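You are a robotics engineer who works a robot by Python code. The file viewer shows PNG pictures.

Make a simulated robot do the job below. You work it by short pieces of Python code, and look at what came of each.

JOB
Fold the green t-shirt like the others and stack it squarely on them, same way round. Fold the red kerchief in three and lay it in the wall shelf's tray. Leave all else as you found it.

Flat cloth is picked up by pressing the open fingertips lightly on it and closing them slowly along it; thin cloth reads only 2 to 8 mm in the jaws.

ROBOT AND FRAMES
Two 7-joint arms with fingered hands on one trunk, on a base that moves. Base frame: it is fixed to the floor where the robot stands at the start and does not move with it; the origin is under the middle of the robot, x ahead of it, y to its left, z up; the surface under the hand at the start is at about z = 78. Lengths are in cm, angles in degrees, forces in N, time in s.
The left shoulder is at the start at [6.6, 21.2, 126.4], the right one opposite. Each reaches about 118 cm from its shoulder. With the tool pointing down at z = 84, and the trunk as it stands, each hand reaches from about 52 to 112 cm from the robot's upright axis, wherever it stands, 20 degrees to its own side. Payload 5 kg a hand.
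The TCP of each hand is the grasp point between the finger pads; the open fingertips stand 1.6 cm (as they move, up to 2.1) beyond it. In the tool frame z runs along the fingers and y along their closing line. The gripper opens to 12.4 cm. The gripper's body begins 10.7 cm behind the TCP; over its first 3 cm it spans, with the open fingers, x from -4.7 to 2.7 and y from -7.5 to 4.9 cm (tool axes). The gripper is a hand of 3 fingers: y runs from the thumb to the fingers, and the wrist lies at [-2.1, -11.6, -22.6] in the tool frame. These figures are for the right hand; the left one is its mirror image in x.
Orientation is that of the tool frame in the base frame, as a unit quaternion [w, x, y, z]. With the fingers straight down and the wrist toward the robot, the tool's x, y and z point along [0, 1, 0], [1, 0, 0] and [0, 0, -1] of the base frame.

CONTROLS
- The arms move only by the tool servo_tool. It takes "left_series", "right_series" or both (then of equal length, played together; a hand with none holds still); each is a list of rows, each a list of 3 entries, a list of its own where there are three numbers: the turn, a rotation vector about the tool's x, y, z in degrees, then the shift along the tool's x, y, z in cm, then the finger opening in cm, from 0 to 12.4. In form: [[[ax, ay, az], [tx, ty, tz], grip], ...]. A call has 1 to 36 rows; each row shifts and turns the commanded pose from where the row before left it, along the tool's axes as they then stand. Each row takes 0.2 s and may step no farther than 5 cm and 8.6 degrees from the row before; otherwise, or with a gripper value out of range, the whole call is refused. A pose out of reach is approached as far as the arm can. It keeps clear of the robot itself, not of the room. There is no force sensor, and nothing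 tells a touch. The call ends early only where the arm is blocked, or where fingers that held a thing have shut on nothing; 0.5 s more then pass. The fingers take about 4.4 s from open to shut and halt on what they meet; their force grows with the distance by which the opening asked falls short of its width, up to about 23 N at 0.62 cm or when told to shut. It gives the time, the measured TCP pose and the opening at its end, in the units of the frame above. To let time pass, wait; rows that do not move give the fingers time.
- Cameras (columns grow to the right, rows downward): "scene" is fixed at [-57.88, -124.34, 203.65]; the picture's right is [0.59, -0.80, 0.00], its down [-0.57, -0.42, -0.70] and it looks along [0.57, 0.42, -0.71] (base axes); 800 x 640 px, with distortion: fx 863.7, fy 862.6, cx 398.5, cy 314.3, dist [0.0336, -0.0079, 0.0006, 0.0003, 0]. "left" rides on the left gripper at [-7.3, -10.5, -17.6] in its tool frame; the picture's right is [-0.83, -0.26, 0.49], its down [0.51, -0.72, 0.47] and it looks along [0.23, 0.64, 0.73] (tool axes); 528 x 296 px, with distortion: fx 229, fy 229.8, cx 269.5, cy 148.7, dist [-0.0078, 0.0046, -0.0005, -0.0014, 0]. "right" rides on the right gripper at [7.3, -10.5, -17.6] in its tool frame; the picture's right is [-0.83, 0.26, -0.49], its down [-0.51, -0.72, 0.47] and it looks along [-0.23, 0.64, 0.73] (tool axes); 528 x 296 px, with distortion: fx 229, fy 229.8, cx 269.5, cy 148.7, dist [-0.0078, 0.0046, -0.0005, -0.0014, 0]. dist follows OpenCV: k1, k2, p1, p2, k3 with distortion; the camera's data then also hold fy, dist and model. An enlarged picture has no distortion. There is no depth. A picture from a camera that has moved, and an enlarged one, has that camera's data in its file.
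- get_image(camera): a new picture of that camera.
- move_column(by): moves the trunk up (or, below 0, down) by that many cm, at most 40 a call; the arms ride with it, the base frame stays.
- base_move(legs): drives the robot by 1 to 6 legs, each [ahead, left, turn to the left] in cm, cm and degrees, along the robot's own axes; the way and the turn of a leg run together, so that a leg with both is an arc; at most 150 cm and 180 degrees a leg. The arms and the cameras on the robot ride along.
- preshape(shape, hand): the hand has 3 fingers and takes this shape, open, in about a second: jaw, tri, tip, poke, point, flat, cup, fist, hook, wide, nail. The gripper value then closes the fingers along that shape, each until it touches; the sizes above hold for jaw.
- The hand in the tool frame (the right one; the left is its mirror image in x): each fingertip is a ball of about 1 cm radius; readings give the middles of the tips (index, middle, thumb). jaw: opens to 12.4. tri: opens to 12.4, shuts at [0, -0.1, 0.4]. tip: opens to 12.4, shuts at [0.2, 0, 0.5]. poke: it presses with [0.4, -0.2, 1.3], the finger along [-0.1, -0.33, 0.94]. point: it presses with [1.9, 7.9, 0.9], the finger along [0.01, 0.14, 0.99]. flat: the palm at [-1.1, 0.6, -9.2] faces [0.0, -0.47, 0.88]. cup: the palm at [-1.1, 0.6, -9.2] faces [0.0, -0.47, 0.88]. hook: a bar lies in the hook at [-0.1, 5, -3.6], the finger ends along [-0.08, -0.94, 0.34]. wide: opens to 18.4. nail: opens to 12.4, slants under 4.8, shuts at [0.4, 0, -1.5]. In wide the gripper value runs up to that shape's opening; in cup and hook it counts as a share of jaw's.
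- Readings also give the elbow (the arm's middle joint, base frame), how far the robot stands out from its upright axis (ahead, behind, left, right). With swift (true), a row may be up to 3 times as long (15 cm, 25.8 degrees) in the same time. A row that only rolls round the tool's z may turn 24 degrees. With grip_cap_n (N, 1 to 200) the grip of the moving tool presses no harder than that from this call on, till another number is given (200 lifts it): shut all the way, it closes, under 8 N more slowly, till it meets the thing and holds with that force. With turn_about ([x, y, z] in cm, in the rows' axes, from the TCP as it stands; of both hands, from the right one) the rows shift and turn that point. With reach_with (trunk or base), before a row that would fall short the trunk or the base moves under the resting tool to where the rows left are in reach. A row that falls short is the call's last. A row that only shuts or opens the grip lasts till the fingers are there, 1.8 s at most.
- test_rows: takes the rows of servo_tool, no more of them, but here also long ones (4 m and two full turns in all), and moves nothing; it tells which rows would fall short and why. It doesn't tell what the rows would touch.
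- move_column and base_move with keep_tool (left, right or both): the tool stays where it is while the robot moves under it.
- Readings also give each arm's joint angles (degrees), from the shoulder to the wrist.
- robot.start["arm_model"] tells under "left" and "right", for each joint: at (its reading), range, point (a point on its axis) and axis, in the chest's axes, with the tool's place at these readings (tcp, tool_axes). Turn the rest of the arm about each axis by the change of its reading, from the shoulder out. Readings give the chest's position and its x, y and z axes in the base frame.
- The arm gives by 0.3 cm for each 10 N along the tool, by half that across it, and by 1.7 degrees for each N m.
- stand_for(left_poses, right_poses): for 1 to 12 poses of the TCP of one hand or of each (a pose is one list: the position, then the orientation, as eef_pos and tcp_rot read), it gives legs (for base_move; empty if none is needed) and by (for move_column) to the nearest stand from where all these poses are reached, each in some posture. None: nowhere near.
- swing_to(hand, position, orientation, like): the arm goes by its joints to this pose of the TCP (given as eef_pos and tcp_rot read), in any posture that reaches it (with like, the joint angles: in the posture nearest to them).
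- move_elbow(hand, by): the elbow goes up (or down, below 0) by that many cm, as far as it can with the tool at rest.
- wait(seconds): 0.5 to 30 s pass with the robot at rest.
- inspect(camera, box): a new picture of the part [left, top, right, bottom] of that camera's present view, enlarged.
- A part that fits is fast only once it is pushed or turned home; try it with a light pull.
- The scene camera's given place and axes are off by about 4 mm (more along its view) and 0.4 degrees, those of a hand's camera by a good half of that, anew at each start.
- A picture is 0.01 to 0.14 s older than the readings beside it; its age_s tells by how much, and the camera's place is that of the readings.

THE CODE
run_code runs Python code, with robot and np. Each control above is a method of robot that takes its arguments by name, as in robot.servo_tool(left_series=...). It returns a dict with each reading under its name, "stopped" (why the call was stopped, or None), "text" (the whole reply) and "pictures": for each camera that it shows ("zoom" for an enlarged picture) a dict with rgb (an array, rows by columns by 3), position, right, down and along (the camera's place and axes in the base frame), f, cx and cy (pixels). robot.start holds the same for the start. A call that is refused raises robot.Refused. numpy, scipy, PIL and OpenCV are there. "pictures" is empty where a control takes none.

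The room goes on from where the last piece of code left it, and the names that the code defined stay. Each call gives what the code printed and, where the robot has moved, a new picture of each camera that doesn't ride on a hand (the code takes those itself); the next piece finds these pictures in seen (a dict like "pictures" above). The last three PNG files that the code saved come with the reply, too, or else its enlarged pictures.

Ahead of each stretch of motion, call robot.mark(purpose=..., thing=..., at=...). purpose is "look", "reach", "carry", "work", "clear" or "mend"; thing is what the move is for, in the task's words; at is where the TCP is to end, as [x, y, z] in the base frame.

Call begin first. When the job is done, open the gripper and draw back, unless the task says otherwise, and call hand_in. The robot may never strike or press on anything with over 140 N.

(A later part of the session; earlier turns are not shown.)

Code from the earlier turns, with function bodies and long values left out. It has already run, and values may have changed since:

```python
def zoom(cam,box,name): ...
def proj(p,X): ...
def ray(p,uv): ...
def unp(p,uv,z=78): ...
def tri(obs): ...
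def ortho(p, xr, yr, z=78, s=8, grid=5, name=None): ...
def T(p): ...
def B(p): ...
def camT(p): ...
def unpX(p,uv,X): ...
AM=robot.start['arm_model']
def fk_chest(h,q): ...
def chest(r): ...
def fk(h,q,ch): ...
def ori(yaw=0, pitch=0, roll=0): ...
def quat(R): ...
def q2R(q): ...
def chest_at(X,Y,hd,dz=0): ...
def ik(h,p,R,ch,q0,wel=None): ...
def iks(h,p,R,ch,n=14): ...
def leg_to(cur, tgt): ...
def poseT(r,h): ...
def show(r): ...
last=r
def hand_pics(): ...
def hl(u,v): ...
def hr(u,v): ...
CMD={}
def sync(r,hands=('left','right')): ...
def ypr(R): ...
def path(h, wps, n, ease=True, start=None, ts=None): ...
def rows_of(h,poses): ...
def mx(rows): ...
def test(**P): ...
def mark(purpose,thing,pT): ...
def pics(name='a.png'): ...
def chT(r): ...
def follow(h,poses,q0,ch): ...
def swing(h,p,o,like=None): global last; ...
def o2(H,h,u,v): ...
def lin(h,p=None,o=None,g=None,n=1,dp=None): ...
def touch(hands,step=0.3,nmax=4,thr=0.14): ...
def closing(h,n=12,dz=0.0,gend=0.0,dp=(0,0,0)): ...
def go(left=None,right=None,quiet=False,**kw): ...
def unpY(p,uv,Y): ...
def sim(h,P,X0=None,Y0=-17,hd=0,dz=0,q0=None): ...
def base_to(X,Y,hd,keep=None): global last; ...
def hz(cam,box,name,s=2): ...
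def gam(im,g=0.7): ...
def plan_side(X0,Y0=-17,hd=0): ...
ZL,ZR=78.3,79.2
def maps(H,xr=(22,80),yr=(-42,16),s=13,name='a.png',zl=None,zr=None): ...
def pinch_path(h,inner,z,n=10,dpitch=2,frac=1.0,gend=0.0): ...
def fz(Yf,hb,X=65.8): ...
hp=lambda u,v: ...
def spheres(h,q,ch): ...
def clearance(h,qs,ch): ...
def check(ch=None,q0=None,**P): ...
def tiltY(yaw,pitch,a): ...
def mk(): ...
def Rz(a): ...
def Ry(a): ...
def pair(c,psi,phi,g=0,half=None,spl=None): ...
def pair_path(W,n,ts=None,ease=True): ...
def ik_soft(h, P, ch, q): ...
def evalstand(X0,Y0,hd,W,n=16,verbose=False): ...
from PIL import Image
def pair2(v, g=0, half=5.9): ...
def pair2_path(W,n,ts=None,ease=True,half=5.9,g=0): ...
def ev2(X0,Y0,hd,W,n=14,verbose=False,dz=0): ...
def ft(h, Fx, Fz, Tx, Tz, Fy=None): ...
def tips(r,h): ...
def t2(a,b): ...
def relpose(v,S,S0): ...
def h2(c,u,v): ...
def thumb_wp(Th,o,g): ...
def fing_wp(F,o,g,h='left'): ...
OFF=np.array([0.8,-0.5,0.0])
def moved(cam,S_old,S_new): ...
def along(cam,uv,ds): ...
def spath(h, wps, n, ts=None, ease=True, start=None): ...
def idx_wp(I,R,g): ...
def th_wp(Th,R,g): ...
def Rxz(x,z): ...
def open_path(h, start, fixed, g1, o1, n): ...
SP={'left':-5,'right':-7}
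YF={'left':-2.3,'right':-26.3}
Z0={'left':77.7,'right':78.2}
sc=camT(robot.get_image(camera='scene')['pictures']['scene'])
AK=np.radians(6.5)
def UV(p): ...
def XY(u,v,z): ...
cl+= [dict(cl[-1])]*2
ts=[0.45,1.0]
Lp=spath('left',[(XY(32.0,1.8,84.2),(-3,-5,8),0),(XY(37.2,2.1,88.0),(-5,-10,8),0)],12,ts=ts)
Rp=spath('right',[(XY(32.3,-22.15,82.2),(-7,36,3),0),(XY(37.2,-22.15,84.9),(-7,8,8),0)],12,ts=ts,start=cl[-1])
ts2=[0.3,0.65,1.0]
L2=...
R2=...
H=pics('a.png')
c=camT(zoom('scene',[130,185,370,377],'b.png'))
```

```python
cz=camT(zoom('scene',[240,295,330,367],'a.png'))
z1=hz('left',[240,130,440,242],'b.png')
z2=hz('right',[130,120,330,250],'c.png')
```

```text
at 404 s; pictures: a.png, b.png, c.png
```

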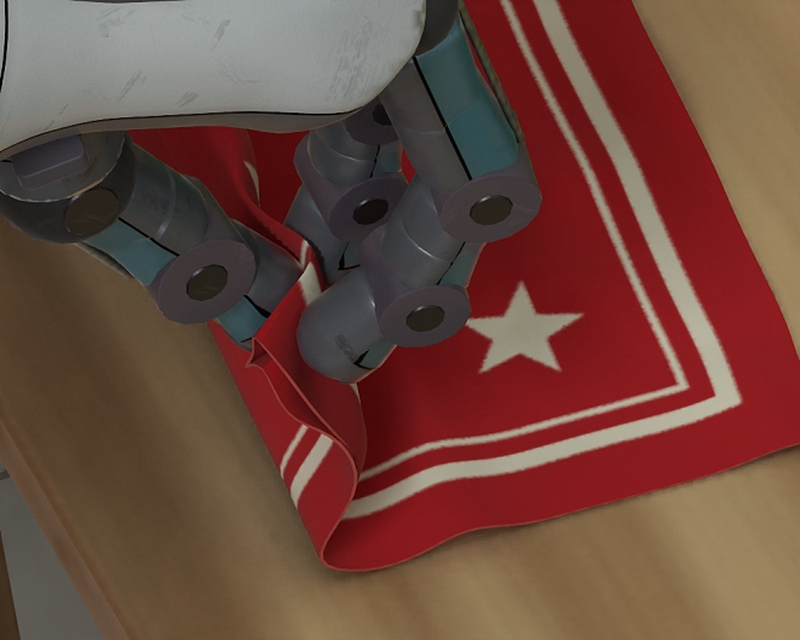

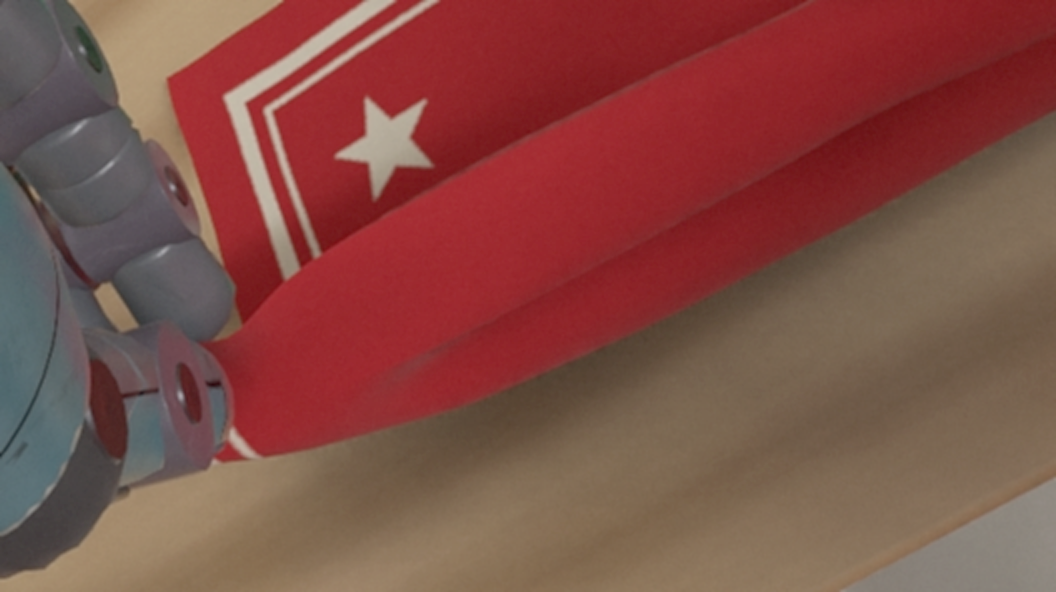

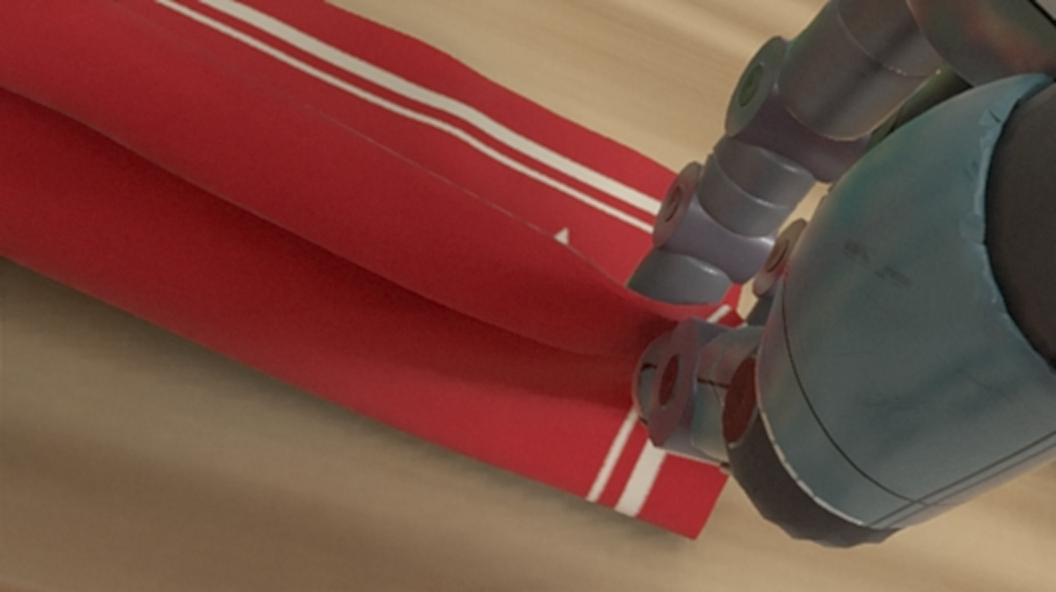

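```python
def offc(c):
    d=dict(c); d['position']=np.array(c['position'])+OFF; return d
czo=offc(cz)
def unpV(c,uv,v):
    d=ray(c,uv); o=c['position']; n=np.array([np.sin(AK),np.cos(AK),0]); t=(v-n@o)/(n@d); return o+t*d
for nm,a,b in [('roll',(325,560),(697,538)),('foldtop',(257,342),(745,320)),('stripe top',(312,265),(722,312))]:
    X,res=tri([(czo,a),h2(z2,*b)]); print(nm,X,res,UV(X).round(1))
E=[(800,443),(620,497),(480,530),(400,560),(350,570),(325,555),(335,520),(357,480),(335,437),(300,415),(270,385),(250,362),(257,342)]
P=np.array([unpV(czo,e,-25.0) for e in E]); print(np.array([UV(p) for p in P]).round(1)); print(np.cumsum(np.linalg.norm(np.diff(P,axis=0),axis=1)).round(1))
print(UV(unp(czo,(523,331),78.3)), [UV(t).round(1) for t in tips(last,'right')])
maps(H,xr=(25,55),yr=(-36,6),s=14,name='a.png',zl=77.9,zr=78.3)
```

```text
roll [ 33.34 -28.71  78.66] [0.15 0.15] [ 36.4 -24.8  78.7]
foldtop [ 33.85 -26.96  85.  ] [1.2 1.2] [ 36.7 -23.   85. ]
stripe top [ 34.85 -26.29  85.16] [0.28 0.28] [ 37.6 -22.2  85.2]
[[ 47.1 -25.   78. ]
 [ 42.9 -25.   78. ]
 [ 39.7 -25.   78.3]
 [ 37.8 -25.   78.1]
 [ 36.7 -25.   78.3]
 [ 36.2 -25.   79. ]
 [ 36.5 -25.   80. ]
 [ 37.1 -25.   81. ]
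 [ 36.8 -25.   82.5]
 [ 36.1 -25.   83.5]
 [ 35.6 -25.   84.7]
 [ 35.3 -25.   85.5]
 [ 35.5 -25.   86.1]]
[ 4.2  7.4  9.3 10.4 11.3 12.3 13.5 15.1 16.3 17.5 18.5 19. ]
[ 42.43851342 -19.61672115  78.3       ] [array([ 38.5, -21.3,  84.7]), array([ 38. , -23.9,  84.4]), array([ 36.6, -22.1,  84.6])]
at 404 s; pictures: a.png
```

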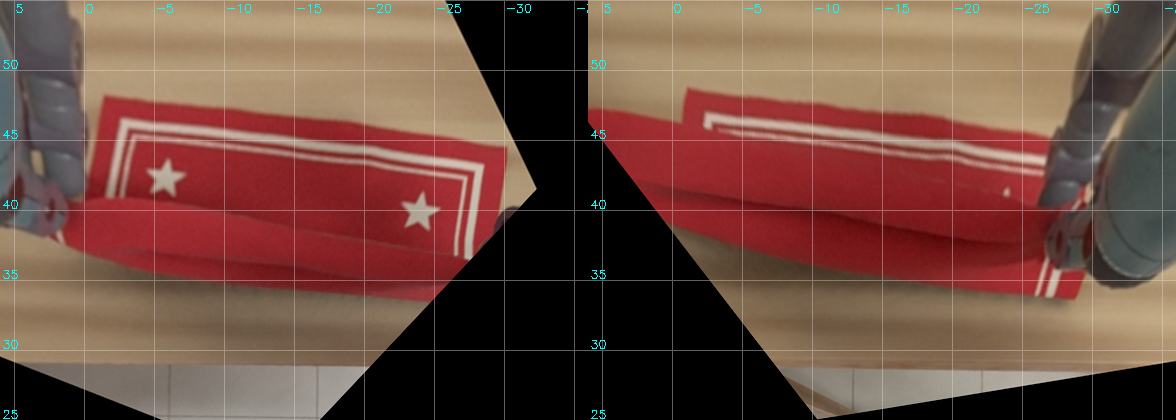

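```python
ts2=[0.22,0.45,0.72,1.0]
L2=spath('left',[(XY(37.5,2.15,88.1),(-5,-12,8),0),(XY(39.6,2.2,86.7),(-6,-17,8),0),(XY(44.0,2.3,85.0),(-6,-23,8),0),(XY(47.0,2.4,81.3),(-6,-26,8),0)],16,ts=ts2)
R2=spath('right',[(XY(37.6,-22.15,87.9),(-7,-4,9),0),(XY(39.6,-22.15,86.6),(-7,-14,10),0),(XY(43.6,-22.1,85.0),(-7,-23,11),0),(XY(46.2,-22.1,81.6),(-7,-28,11),0)],16,ts=ts2)
Q=check(left=L2,right=R2)
test(left=L2,right=R2)
```

```text
left err 0.0 margin 14 q [ 72.  32. -51.  94.  41. -98.  35.] elbow [13. 24. 99.] {'table': (4.6, 'hand', 15)}
right err 0.0 margin 9 q [  54.   18.  -26.  101.   34. -104.   42.] elbow [  8. -55.  88.] {'table': (4.5, 'hand', 15), 'stack': (4.0, 'ball', 15)}
arm-arm (4.2, 'cam', 'cam', 3)
{'left_series': (16, (np.float64(1.51), np.float64(2.01))), 'right_series': (16, (np.float64(1.37), np.float64(3.44)))}
every row is in reach
left fingertips at the last pose, as now bent (base frame): [[41.9, -22.9, 80.4], [42.8, -21.0, 81.0], [40.9, -21.7, 81.6]]
right fingertips at the last pose, as now bent (base frame): [[29.5, -42.2, 80.8], [28.0, -44.2, 80.7], [27.9, -42.3, 81.7]]
at 404 s; pictures: scene
```

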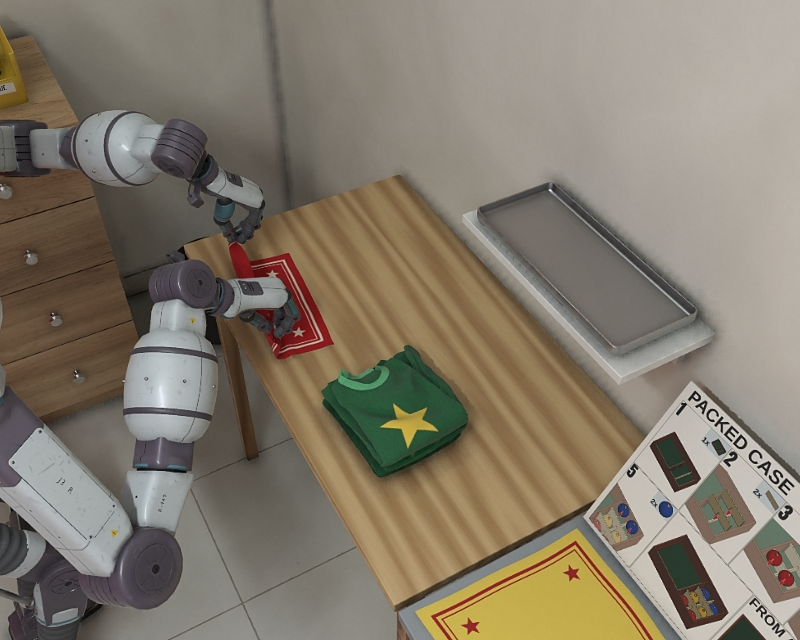

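```python
mark('work','red kerchief',R2[-1]['p'])
r=go(left=L2[:8],right=R2[:8])
H=pics('a.png')
cz=camT(zoom('scene',[220,255,350,359],'b.png'))
```

```text
t 406.4 stopped None
left T [40.29 -2.49 86.52] ypr [ -5.8 -18.3   7.8] grip 0.08 elbow [  9.  29. 100.] q [67.9, 39.5, -49.1, 112.8, 40.2, -100.1, 42.2]
right T [ 37.42 -26.65  86.32] ypr [ -6.9 -15.8  10.3] grip 0.14 elbow [  4. -57.  86.] q [48.9, 21.4, -27.8, 119.3, 26.2, -105.1, 49.1]
base T [-24.4 -20.6] 1.2 chest z 127.31
 err left [ 0.01 -0.13  0.11] 0.39 grip 0.08 tips [[-0.69, 1.02, 0.55], [1.53, 0.68, 0.29], [0.0, -0.81, 0.14]]
 err right [-0.05 -0.09 -0.  ] 0.14 grip 0.14 tips [[0.92, 1.15, 0.44], [-1.65, 0.73, 0.29], [0.1, -0.66, 0.18]]
EXTRA ["left joints allow a turn about the tool's z of: [210.0, -120.0]", "right joints allow a turn about the tool's z of: [100.0, -240.0]"]
at 407 s; pictures: scene, a.png, b.png
```

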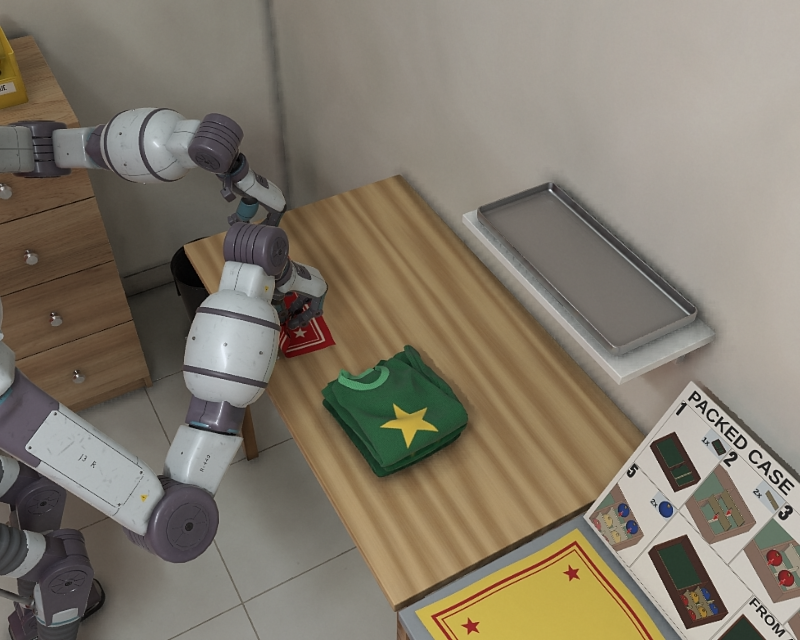

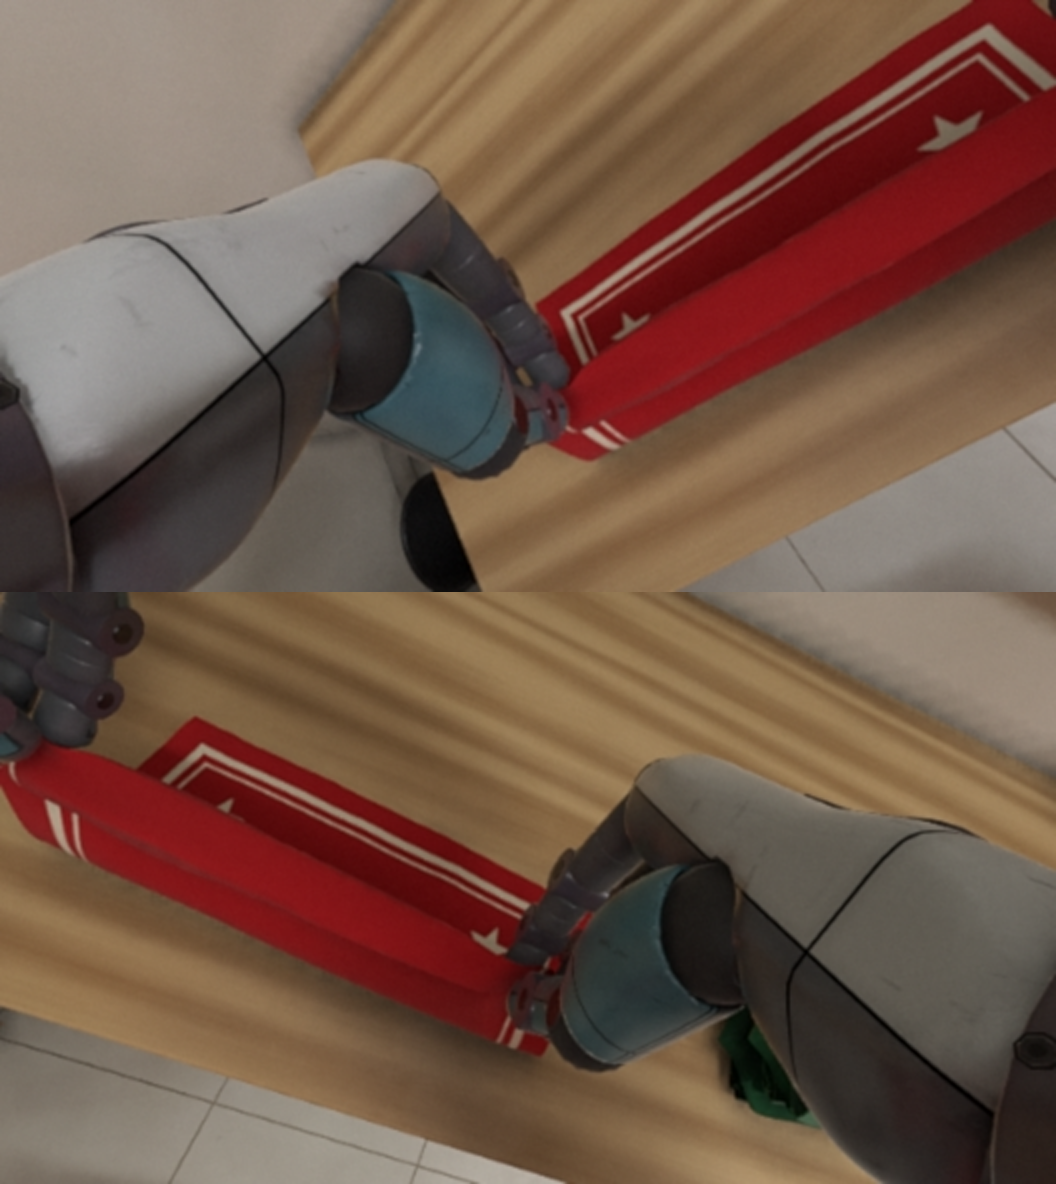

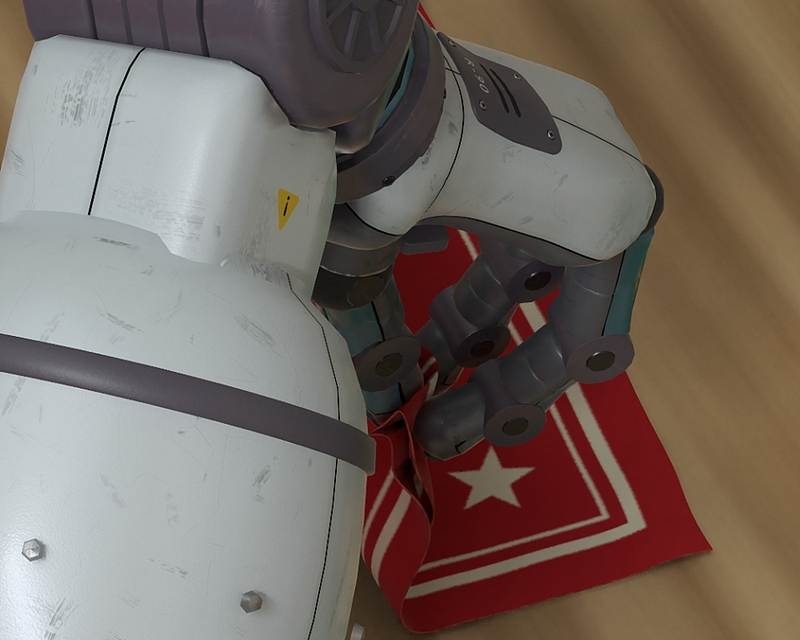

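```python
r=go(left=L2[8:],right=R2[8:])
H=pics('a.png')
cz=camT(zoom('scene',[240,265,370,369],'b.png'))
maps(H,xr=(25,55),yr=(-36,6),s=14,name='c.png',zl=77.9,zr=78.3)
```

```text
t 409.0 stopped None
left T [47.03 -3.11 81.41] ypr [ -6.3 -25.7   8.1] grip 0.1 elbow [13. 24. 99.] q [71.7, 32.0, -51.3, 94.4, 41.1, -98.2, 35.2]
right T [ 43.43 -27.29  81.57] ypr [ -7.  -28.   10.7] grip 0.14 elbow [  8. -55.  88.] q [54.6, 18.2, -26.3, 100.6, 33.8, -104.1, 42.3]
base T [-24.4 -20.6] 1.2 chest z 127.29
 err left [ 0.06 -0.18  0.11] 0.44 grip 0.1 tips [[-0.69, 1.02, 0.55], [1.53, 0.68, 0.29], [0.0, -0.81, 0.14]]
 err right [ 0.03 -0.1  -0.03] 0.3 grip 0.14 tips [[0.92, 1.15, 0.44], [-1.65, 0.73, 0.29], [0.1, -0.66, 0.18]]
EXTRA ["left joints allow a turn about the tool's z of: [140.0, -140.0]", "right joints allow a turn about the tool's z of: [150.0, -200.0]"]
at 409 s; pictures: scene, a.png, b.png, c.png
```

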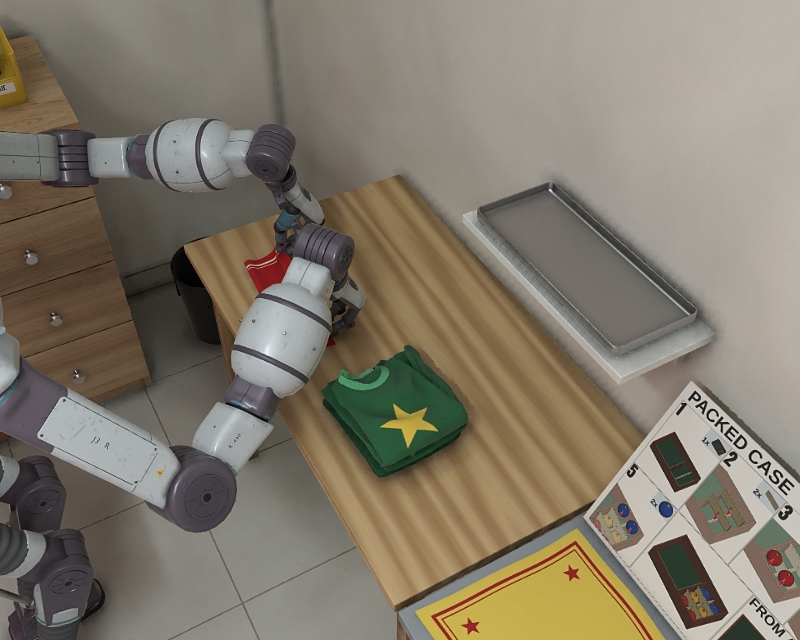

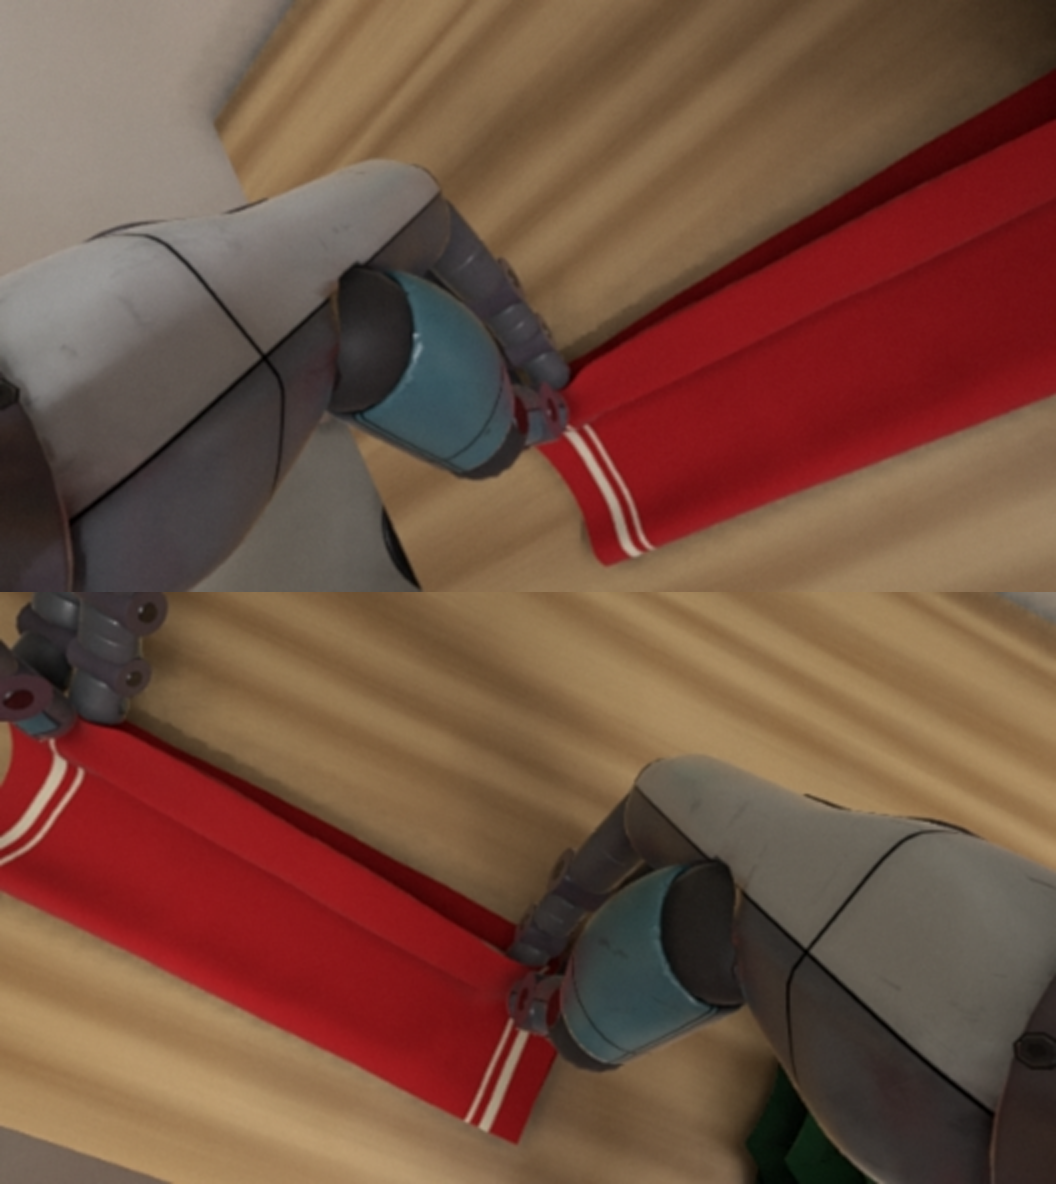

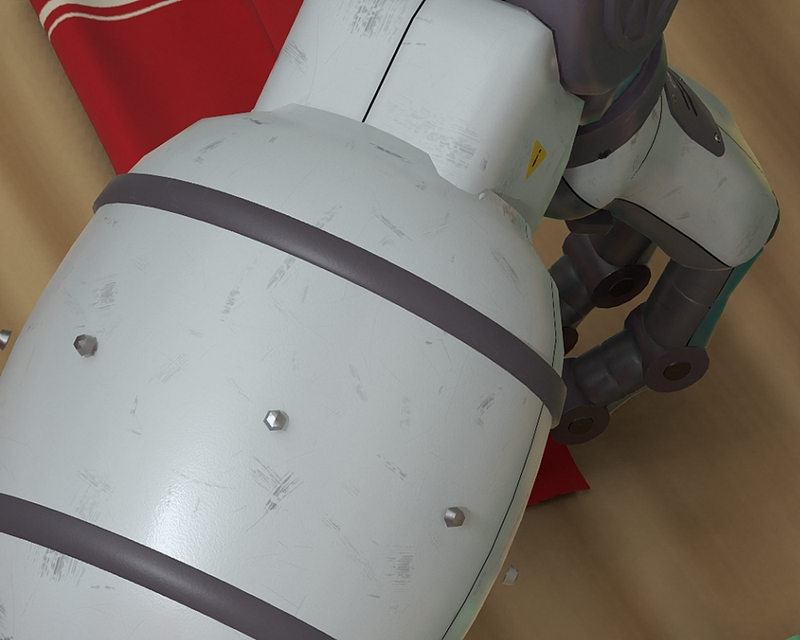

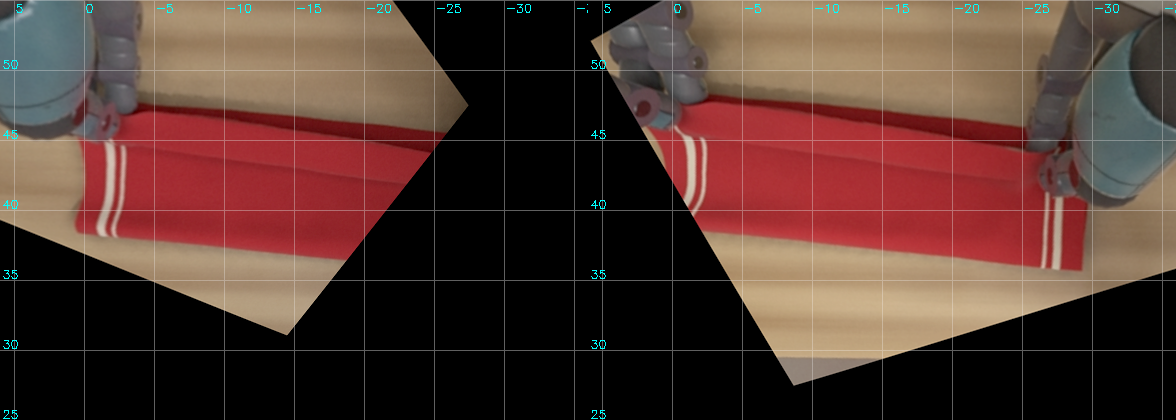

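```python
cz=camT(zoom('scene',[238,232,308,288],'a.png'))
z1=hz('left',[250,130,450,290],'b.png')
z2=hz('right',[0,20,200,150],'c.png')
print(UV(H['left']['position']),UV(H['right']['position']))
```

```text
[ 45.2155961   -7.86727839 100.51      ] [ 45.24967949 -18.7438605  103.04      ]
at 409 s; pictures: a.png, b.png, c.png
```

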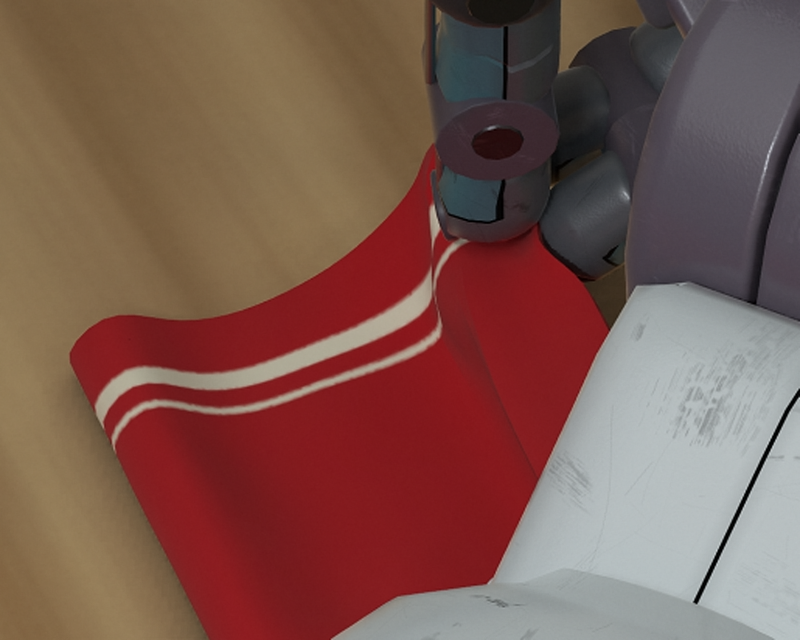

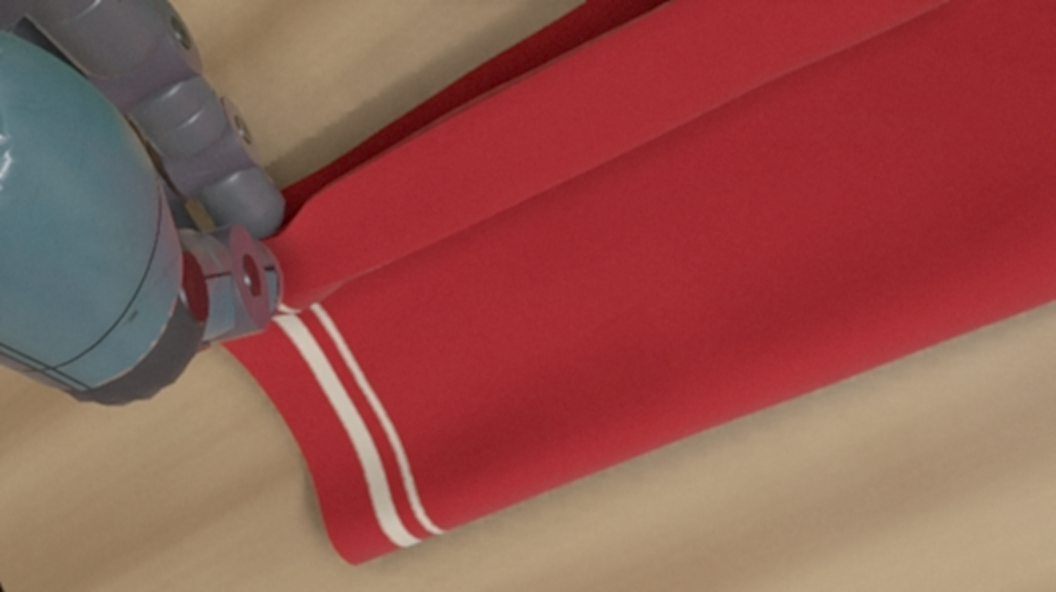

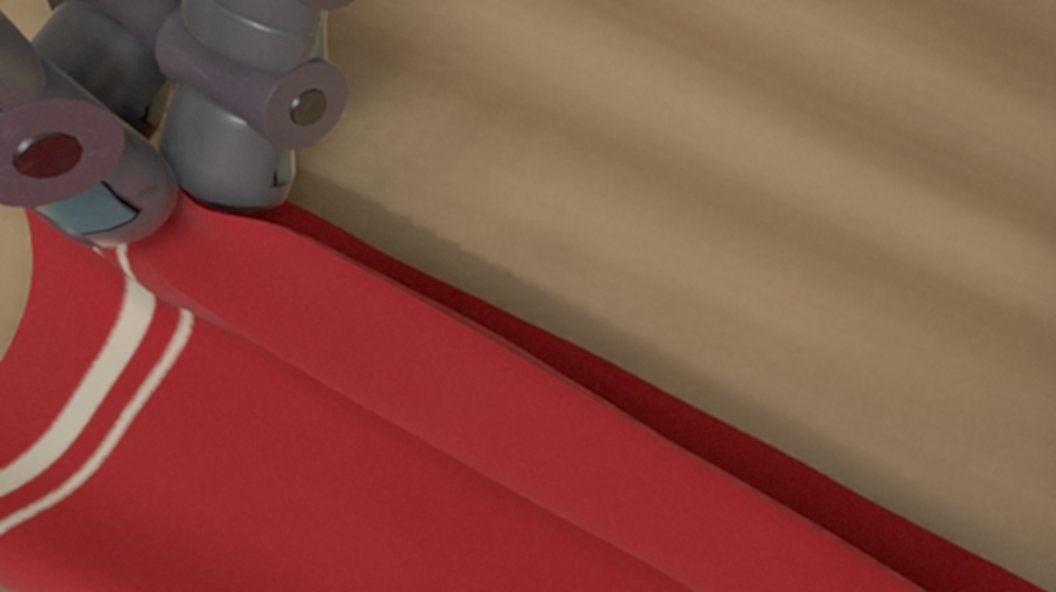

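```python
def fpose(h,F,phi,g,yaw=0,roll=0):
    # F: centre between the two finger balls (z over the table)
    R=ori(yaw,phi,roll); s=1 if h=='right' else -1
    p=np.array([F[0],F[1],Z0[h]+F[2]])-R@np.array([-0.4*s,g/2+1.05,0.45])
    return dict(p=p,R=R,g=g)
def pickseq(h,dY,yw=0):
    Y0={'left':-2.9,'right':-27.3}[h]; X0={'left':43.8,'right':41.2}[h]; Y1=Y0+dY+(1 if h=='right' else 0.7)
    K=[((X0,Y0,0.95),-5,7,-6),((36,Y0+0.6*(Y1-Y0),0.95),-4,7,-3),((33.8,Y0+0.75*(Y1-Y0),0.95),22,6.5,-2),((31.5,Y1,0.95),43,4.3,0),((29.8,Y1,0.95),56,3.2,0),((29,Y1,0.95),38,0,0)]
    P=[fpose(h,F,ph,g,y+yw*min(1,i/2)) for i,(F,ph,g,y) in enumerate(K)]
    return spath(h,[(p['p'],p['R'],p['g']) for p in P[1:]],20,start=P[0],ease=False),P[0]
def evpick(X,Y,hd,dz,dY,yl=0,yr=0,soft=False):
    ch=chest_at(X,Y,hd,dz); out={}
    for h,yw in (('left',yl),('right',yr)):
        P,P0=pickseq(h,dY,yw); rg=np.array(AM[h]['range']); q=np.array(last[h+'_joint angles'],float); qs=[];es=[]
        pre=spath(h,[(P0['p'],P0['R'],7)],6)
        for p in pre+P:
            q,e=(ik_soft(h,p,ch,q) if soft else ik(h,p['p'],p['R'],ch,q)); qs.append(q.copy()); es.append(e)
        M=np.array([np.minimum(q-rg[:,0],rg[:,1]-q) for q in qs]).min(0); cl=clearance(h,qs,ch)
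        out[h]=(round(float(max(es)),1),round(M.min()),int(M.argmin())+1,fk(h,qs[-4],ch)[2][3].round().tolist(),{k:v for k,v in cl.items() if not(k=='table' and v[1]=='hand')})
    print((X,Y,hd,dz,dY),out)
print(chT(last)[0],chest_at(-24.4,-20.6,1.2)[0], np.array(AM['left']['range']))
for a in [(-24.4,-20.6,1.2,0,0),(-24.4,-20.6,1.2,0,-5),(-30,-24,0,0,-5),(-35,-24,0,0,-5),(-35,-24,0,-8,-5),(-40,-24,0,0,-5),(-35,-28,0,0,-5)]:
    evpick(*a)
```

```text
[-19.88276587 -20.87116004 127.29      ] [-19.62104833 -20.49989523 127.29      ] [[ -66.  170.]
 [ -23.  147.]
 [-147.  147.]
 [   2.  144.]
 [-164.  164.]
 [-115.  115.]
 [-172.  172.]]
(-24.4, -20.6, 1.2, 0, 0) {'left': (0.0, 11, 4, [-24.0, 33.0, 92.0], {'dresser': (-0.6, 'elbow', 13)}), 'right': (0.0, 12, 6, [-19.0, -67.0, 85.0], {'stack': (4.6, 'ball', 0)})}
(-24.4, -20.6, 1.2, 0, -5) {'left': (0.0, 11, 4, [-20.0, 31.0, 89.0], {'dresser': (1.7, 'elbow', 13)}), 'right': (0.0, 11, 4, [-23.0, -69.0, 87.0], {'stack': (4.6, 'ball', 0)})}
(-30, -24, 0, 0, -5) {'left': (0.0, 16, 4, [-26.0, 27.0, 89.0], {'dresser': (4.4, 'elbow', 13)}), 'right': (0.0, 14, 6, [-23.0, -69.0, 85.0], {})}
(-35, -24, 0, 0, -5) {'left': (0.0, 21, 4, [-30.0, 24.0, 87.0], {}), 'right': (0.0, 18, 6, [-26.0, -67.0, 84.0], {})}
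(-35, -24, 0, -8, -5) {'left': (0.0, 13, 4, [-27.0, 28.0, 81.0], {'dresser': (4.7, 'elbow', 14)}), 'right': (0.0, 10, 6, [-22.0, -70.0, 78.0], {'stack': (4.4, 'ball', 0)})}
(-40, -24, 0, 0, -5) {'left': (0.0, 26, 4, [-32.0, 21.0, 85.0], {}), 'right': (0.0, 21, 6, [-29.0, -64.0, 83.0], {})}
(-35, -28, 0, 0, -5) {'left': (0.0, 21, 4, [-34.0, 19.0, 86.0], {}), 'right': (0.0, 18, 6, [-22.0, -70.0, 84.0], {})}
at 409 s; pictures: none, as the robot has not moved
```

```python
for yl in (8,14):
    for dY in (-5,-7):
        evpick(-24.6,-20.9,1.2,0,dY,yl=yl,yr=-4)
evpick(-24.6,-20.9,1.2,6,-6,yl=10,yr=-4)
evpick(-24.6,-20.9,1.2,10,-6,yl=10,yr=-4)
print(last['text'])
```

```text
(-24.6, -20.9, 1.2, 0, -5) {'left': (0.0, 11, 4, [-17.0, 30.0, 89.0], {'dresser': (3.7, 'elbow', 6)}), 'right': (0.0, 12, 6, [-20.0, -69.0, 87.0], {'stack': (4.6, 'ball', 0)})}
(-24.6, -20.9, 1.2, 0, -7) {'left': (0.0, 12, 4, [-15.0, 29.0, 88.0], {'dresser': (3.8, 'elbow', 5)}), 'right': (0.0, 11, 4, [-22.0, -69.0, 87.0], {'stack': (4.6, 'ball', 0)})}
(-24.6, -20.9, 1.2, 0, -5) {'left': (0.0, 12, 4, [-14.0, 28.0, 88.0], {'dresser': (3.8, 'elbow', 5)}), 'right': (0.0, 12, 6, [-20.0, -69.0, 87.0], {'stack': (4.6, 'ball', 0)})}
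(-24.6, -20.9, 1.2, 0, -7) {'left': (0.0, 12, 4, [-12.0, 27.0, 87.0], {'dresser': (3.8, 'elbow', 5)}), 'right': (0.0, 11, 4, [-22.0, -69.0, 87.0], {'stack': (4.6, 'ball', 0)})}
(-24.6, -20.9, 1.2, 6, -6) {'left': (0.0, 18, 4, [-17.0, 26.0, 92.0], {}), 'right': (0.0, 17, 4, [-24.0, -66.0, 91.0], {})}
(-24.6, -20.9, 1.2, 10, -6) {'left': (0.0, 22, 4, [-18.0, 25.0, 95.0], {}), 'right': (0.0, 22, 4, [-25.0, -64.0, 95.0], {})}
time: 409.0
left_eef_pos: [41.58, -22.19, 81.41]
left_tcp_rot: [-0.227, 0.837, 0.496, -0.05]
left_gripper_width: 0.1
left_shape: jaw
left_fingertips: [[-0.69, 1.02, 0.55], [1.53, 0.68, 0.29], [0.0, -0.81, 0.14]]
left_joint angles: [71.7, 32.0, -51.3, 94.4, 41.1, -98.2, 35.2]
left_elbow: [21.8, 16.48, 99.31]
right_eef_pos: [28.35, -42.74, 81.57]
right_tcp_rot: [-0.254, 0.831, 0.493, -0.039]
right_gripper_width: 0.14
right_shape: jaw
right_fingertips: [[0.92, 1.15, 0.44], [-1.65, 0.73, 0.29], [0.1, -0.66, 0.18]]
right_joint angles: [54.6, 18.2, -26.3, 100.6, 33.8, -104.1, 42.3]
right_elbow: [-15.11, -53.39, 88.09]
left joints allow a turn about the tool's z of: [140.0, -140.0]
right joints allow a turn about the tool's z of: [150.0, -200.0]
trunk travel left (down, up): [-45.7, 10.6]
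robot x, y, heading: [-30.73, -8.69, -23.1]
stands out: [82.0, 26.0, 54.0, 43.0]
chest position: [-26.71, -10.84, 127.29]
chest axes: [[0.8345, -0.3542, -0.4221], [0.3907, 0.9205, 0.0001], [0.3885, -0.165, 0.9066]]
at 409 s; pictures: none, as the robot has not moved
```

```python
Ld=spath('left',[(XY(47.6,2.5,80.05),(-6,-26,6),0)],4)
Rd=spath('right',[(XY(47.4,-22.2,80.6),(-7,-27,9),0)],4)
Lo=open_path('left',Ld[-1],'thumb',4,(-6,-8,4),8)
Ro=open_path('right',Rd[-1],'thumb',4,(-7,-9,6),8)
pl=fpose('left',(44.5,-3.0,4.2),-5,7,-4,2); pr=fpose('right',(42.0,-27.2,4.2),-5,7,-6,2)
Lu=spath('left',[(Lo[-1]['p']+[-0.3,0,2.6],(-6,-7,3),5),(pl['p'],pl['R'],7)],9,start=Lo[-1],ts=[0.35,1])
Ru=spath('right',[(Ro[-1]['p']+[-0.3,0,2.6],(-7,-8,5),5),(pr['p'],pr['R'],7)],9,start=Ro[-1],ts=[0.35,1])
for nm,S,s in (('L',Ld+Lo+Lu,-1),('R',Rd+Ro+Ru,1)):
    print(nm,[(round(float((p['p']+p['R']@np.array([-1.6*s,p['g']/2+1.05,0.45]))[2]),1),round(float((p['p']+p['R']@np.array([0.85*s,p['g']/2+1.05,0.45]))[2]),1)) for p in S])
check(left=Ld+Lo+Lu,right=Rd+Ro+Ru); test(left=Ld+Lo+Lu,right=Rd+Ro+Ru)
```

```text
L [(80.4, 80.1), (80.0, 79.7), (79.6, 79.3), (79.4, 79.1), (79.3, 79.0), (79.2, 79.0), (79.2, 79.0), (79.3, 79.1), (79.4, 79.2), (79.5, 79.3), (79.4, 79.3), (79.4, 79.2), (80.0, 79.9), (81.0, 80.8), (81.8, 81.7), (81.9, 81.8), (81.9, 81.8), (81.9, 81.8), (81.9, 81.8), (81.9, 81.8), (81.9, 81.9)]
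R [(80.2, 80.7), (80.0, 80.4), (79.7, 80.1), (79.5, 79.9), (79.4, 79.8), (79.4, 79.7), (79.4, 79.7), (79.5, 79.8), (79.6, 79.9), (79.7, 80.0), (79.6, 79.9), (79.6, 79.8), (80.2, 80.5), (81.2, 81.4), (82.0, 82.2), (82.2, 82.4), (82.2, 82.4), (82.2, 82.4), (82.3, 82.4), (82.3, 82.4), (82.4, 82.4)]
left err 0.0 margin 17 q [ 58.  44. -47. 119.  30. -84.  47.] elbow [ 3. 32. 97.] {'table': (3.3, 'hand', 3), 'dresser': (4.8, 'elbow', 20)}
right err 0.0 margin 11 q [  47.   23.  -36.  122.   11. -101.   50.] elbow [  2. -58.  86.] {'table': (3.6, 'hand', 3), 'stack': (3.5, 'ball', 3)}
arm-arm (2.5, 'cam', 'cam', 20)
{'left_series': (21, (np.float64(2.24), np.float64(3.17))), 'right_series': (21, (np.float64(2.12), np.float64(3.19)))}
every row is in reach
left fingertips at the last pose, as now bent (base frame): [[35.7, -20.4, 82.2], [36.5, -18.4, 82.5], [34.4, -19.0, 82.7]]
right fingertips at the last pose, as now bent (base frame): [[24.7, -39.3, 82.7], [23.1, -41.3, 82.9], [22.9, -39.2, 83.1]]
at 409 s; pictures: scene
```

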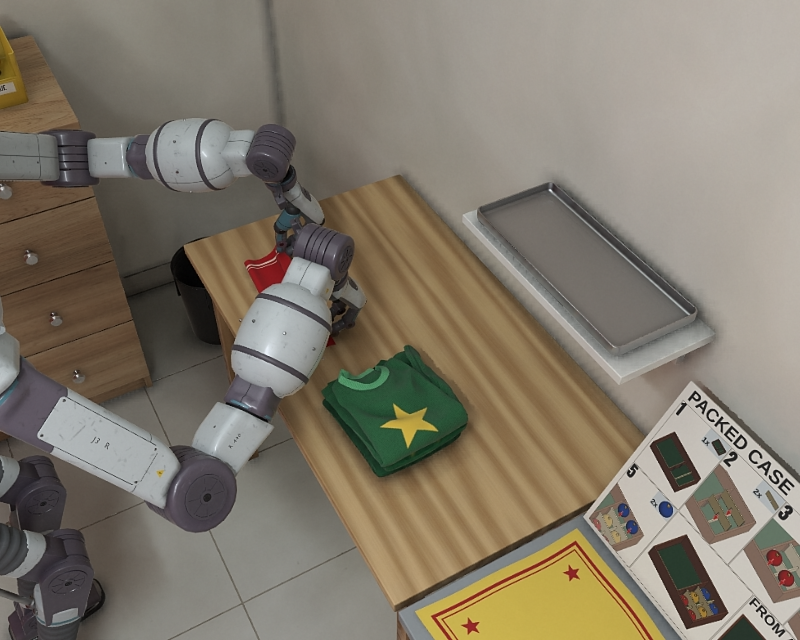

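```python
for S in (Rd[2:],Ro): 
    for p in S: p['p']=p['p']+np.array([0,0,0.15])
mark('work','red kerchief',Rd[-1]['p'])
r=go(left=Ld+Lo,right=Rd+Ro)
H=pics('a.png')
maps(H,xr=(25,55),yr=(-36,6),s=14,name='c.png',zl=78.2,zr=78.6)
```

```text
t 411.8 stopped None
left T [49.57 -3.25 80.24] ypr [-6.1 -8.   4.1] grip 3.66 elbow [ 9. 27. 98.] q [65.5, 36.5, -49.3, 101.3, 32.4, -81.1, 38.0]
right T [ 46.53 -27.73  80.78] ypr [-7.1 -9.1  5.9] grip 3.76 elbow [  6. -57.  88.] q [52.1, 21.1, -32.2, 106.5, 18.0, -92.9, 45.6]
base T [-24.4 -20.6] 1.2 chest z 127.33
 err left [ 0.05 -0.13  0.12] 0.09 grip 3.66 tips [[-0.92, 2.95, 0.46], [1.41, 2.87, 0.56], [0.08, -3.04, 0.42]]
 err right [ 0.01 -0.06 -0.01] 0.14 grip 3.76 tips [[0.79, 2.9, 0.46], [-1.54, 2.93, 0.55], [0.06, -3.06, 0.38]]
EXTRA ["left joints allow a turn about the tool's z of: [200.0, -60.0]", "right joints allow a turn about the tool's z of: [40.0, -220.0]"]
at 412 s; pictures: scene, a.png, c.png
```

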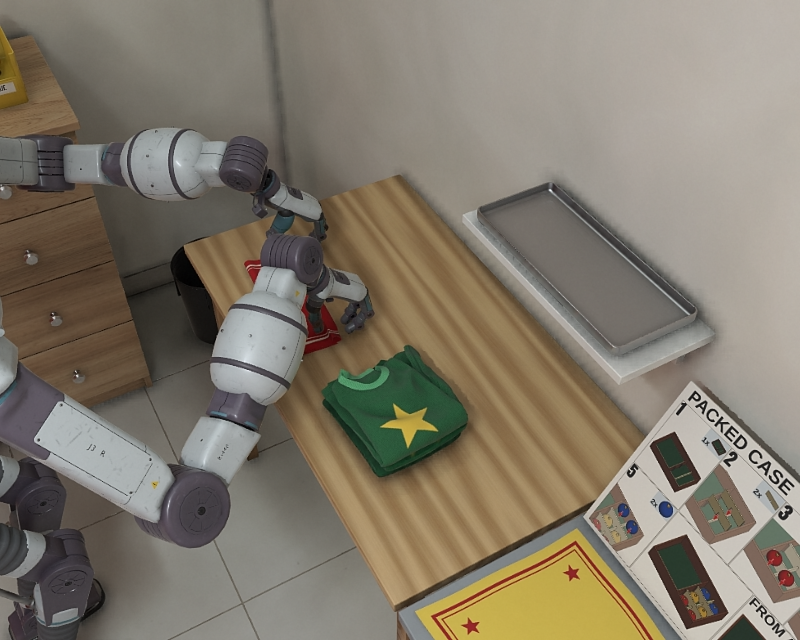

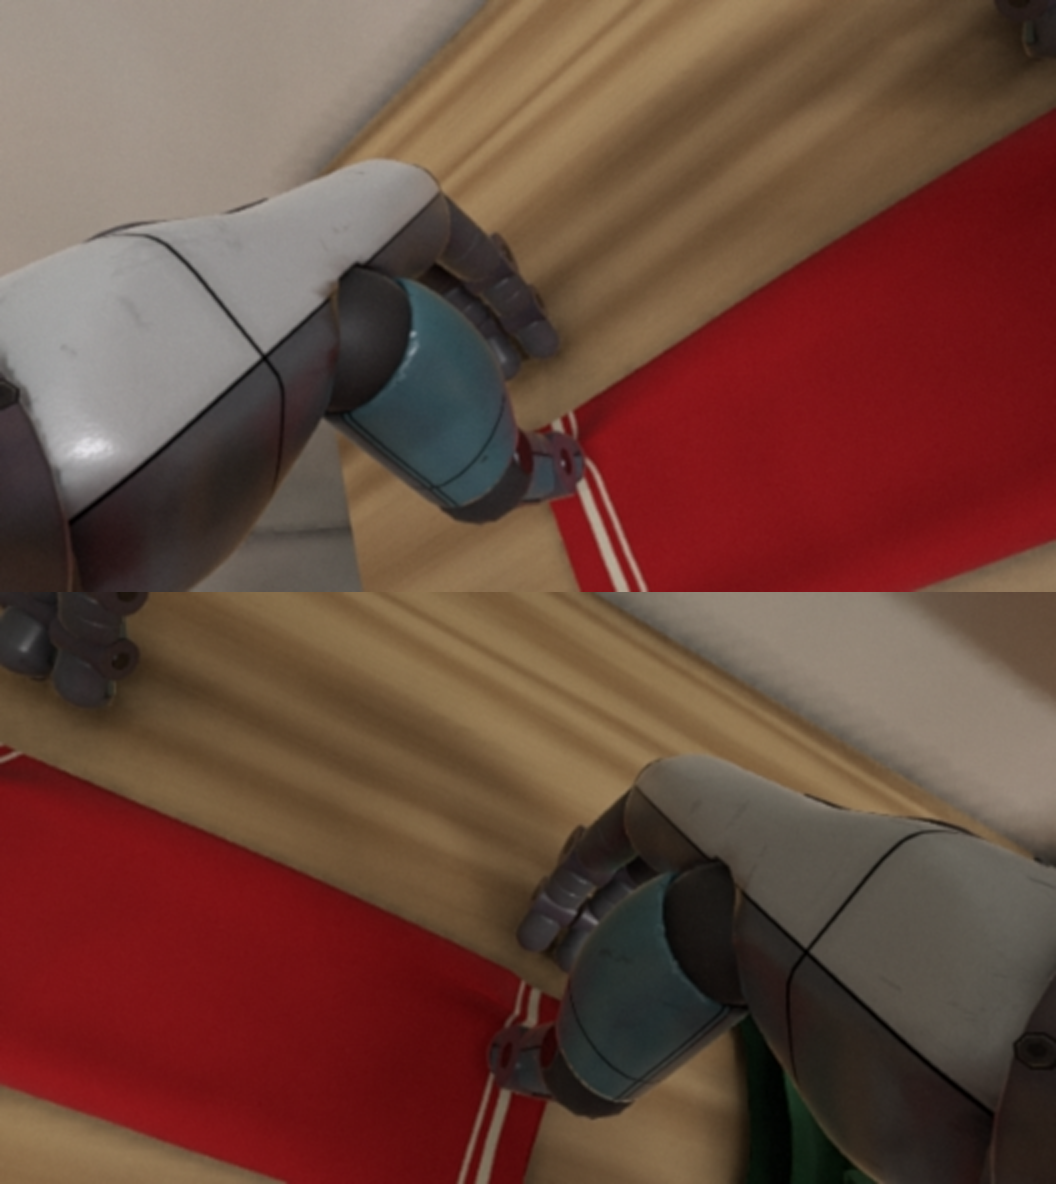

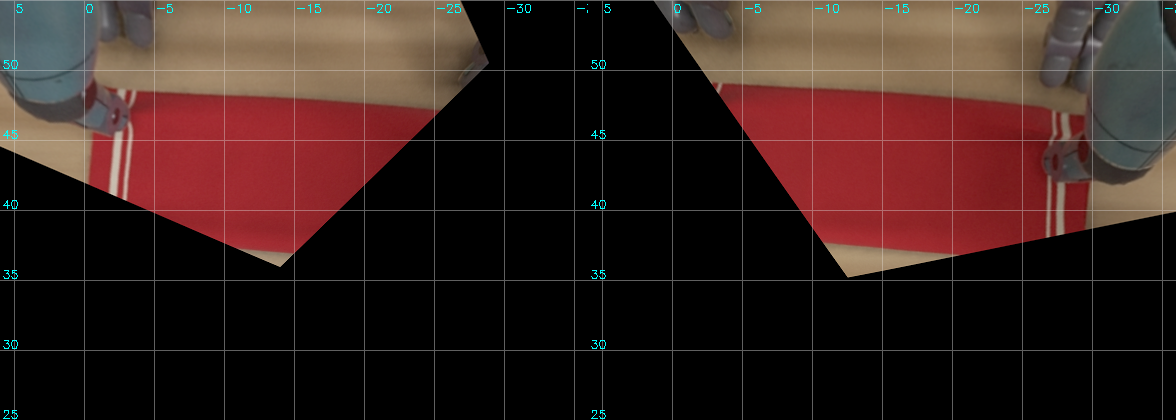

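```python
pl=fpose('left',(44.5,-3.2,4.2),-5,7,-4,1); pr=fpose('right',(42.0,-27.3,4.2),-5,7,-6,2)
Lu=spath('left',[(CMD['left']['p']+[-0.3,0,2.6],(-6,-7,3),5),(pl['p'],pl['R'],7)],9,ts=[0.35,1])
Ru=spath('right',[(CMD['right']['p']+[-0.3,0,2.6],(-7,-8,5),5),(pr['p'],pr['R'],7)],9,ts=[0.35,1])
mark('reach','red kerchief',pr['p'])
r=go(left=Lu,right=Ru)
H=pics('a.png')
maps(H,xr=(25,55),yr=(-36,6),s=14,name='c.png',zl=78.2,zr=78.6)
cz=camT(zoom('scene',[230,235,370,367],'b.png'))
```

```text
t 414.1 stopped None
left T [40.08 -3.41 82.88] ypr [-4.1 -4.8  0.9] grip 6.82 elbow [ 2. 32. 97.] q [57.9, 43.9, -46.6, 118.8, 30.5, -83.4, 47.5]
right T [ 37.6  -26.63  83.22] ypr [-5.8 -4.9  1.9] grip 6.75 elbow [  2. -59.  86.] q [47.3, 23.5, -36.5, 121.6, 11.0, -100.6, 49.9]
base T [-24.4 -20.6] 1.2 chest z 127.28
 err left [ 0.09 -0.11  0.14] 0.24 grip 6.82 tips [[-0.93, 4.37, 0.5], [1.56, 4.44, 0.48], [0.02, -4.59, 0.41]]
 err right [ 0.03 -0.16 -0.04] 0.25 grip 6.75 tips [[0.97, 4.34, 0.49], [-1.66, 4.57, 0.51], [-0.1, -4.48, 0.34]]
EXTRA ["left joints allow a turn about the tool's z of: [220.0, -110.0]", "right joints allow a turn about the tool's z of: [20.0, -250.0]"]
at 414 s; pictures: scene, a.png, c.png, b.png
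```

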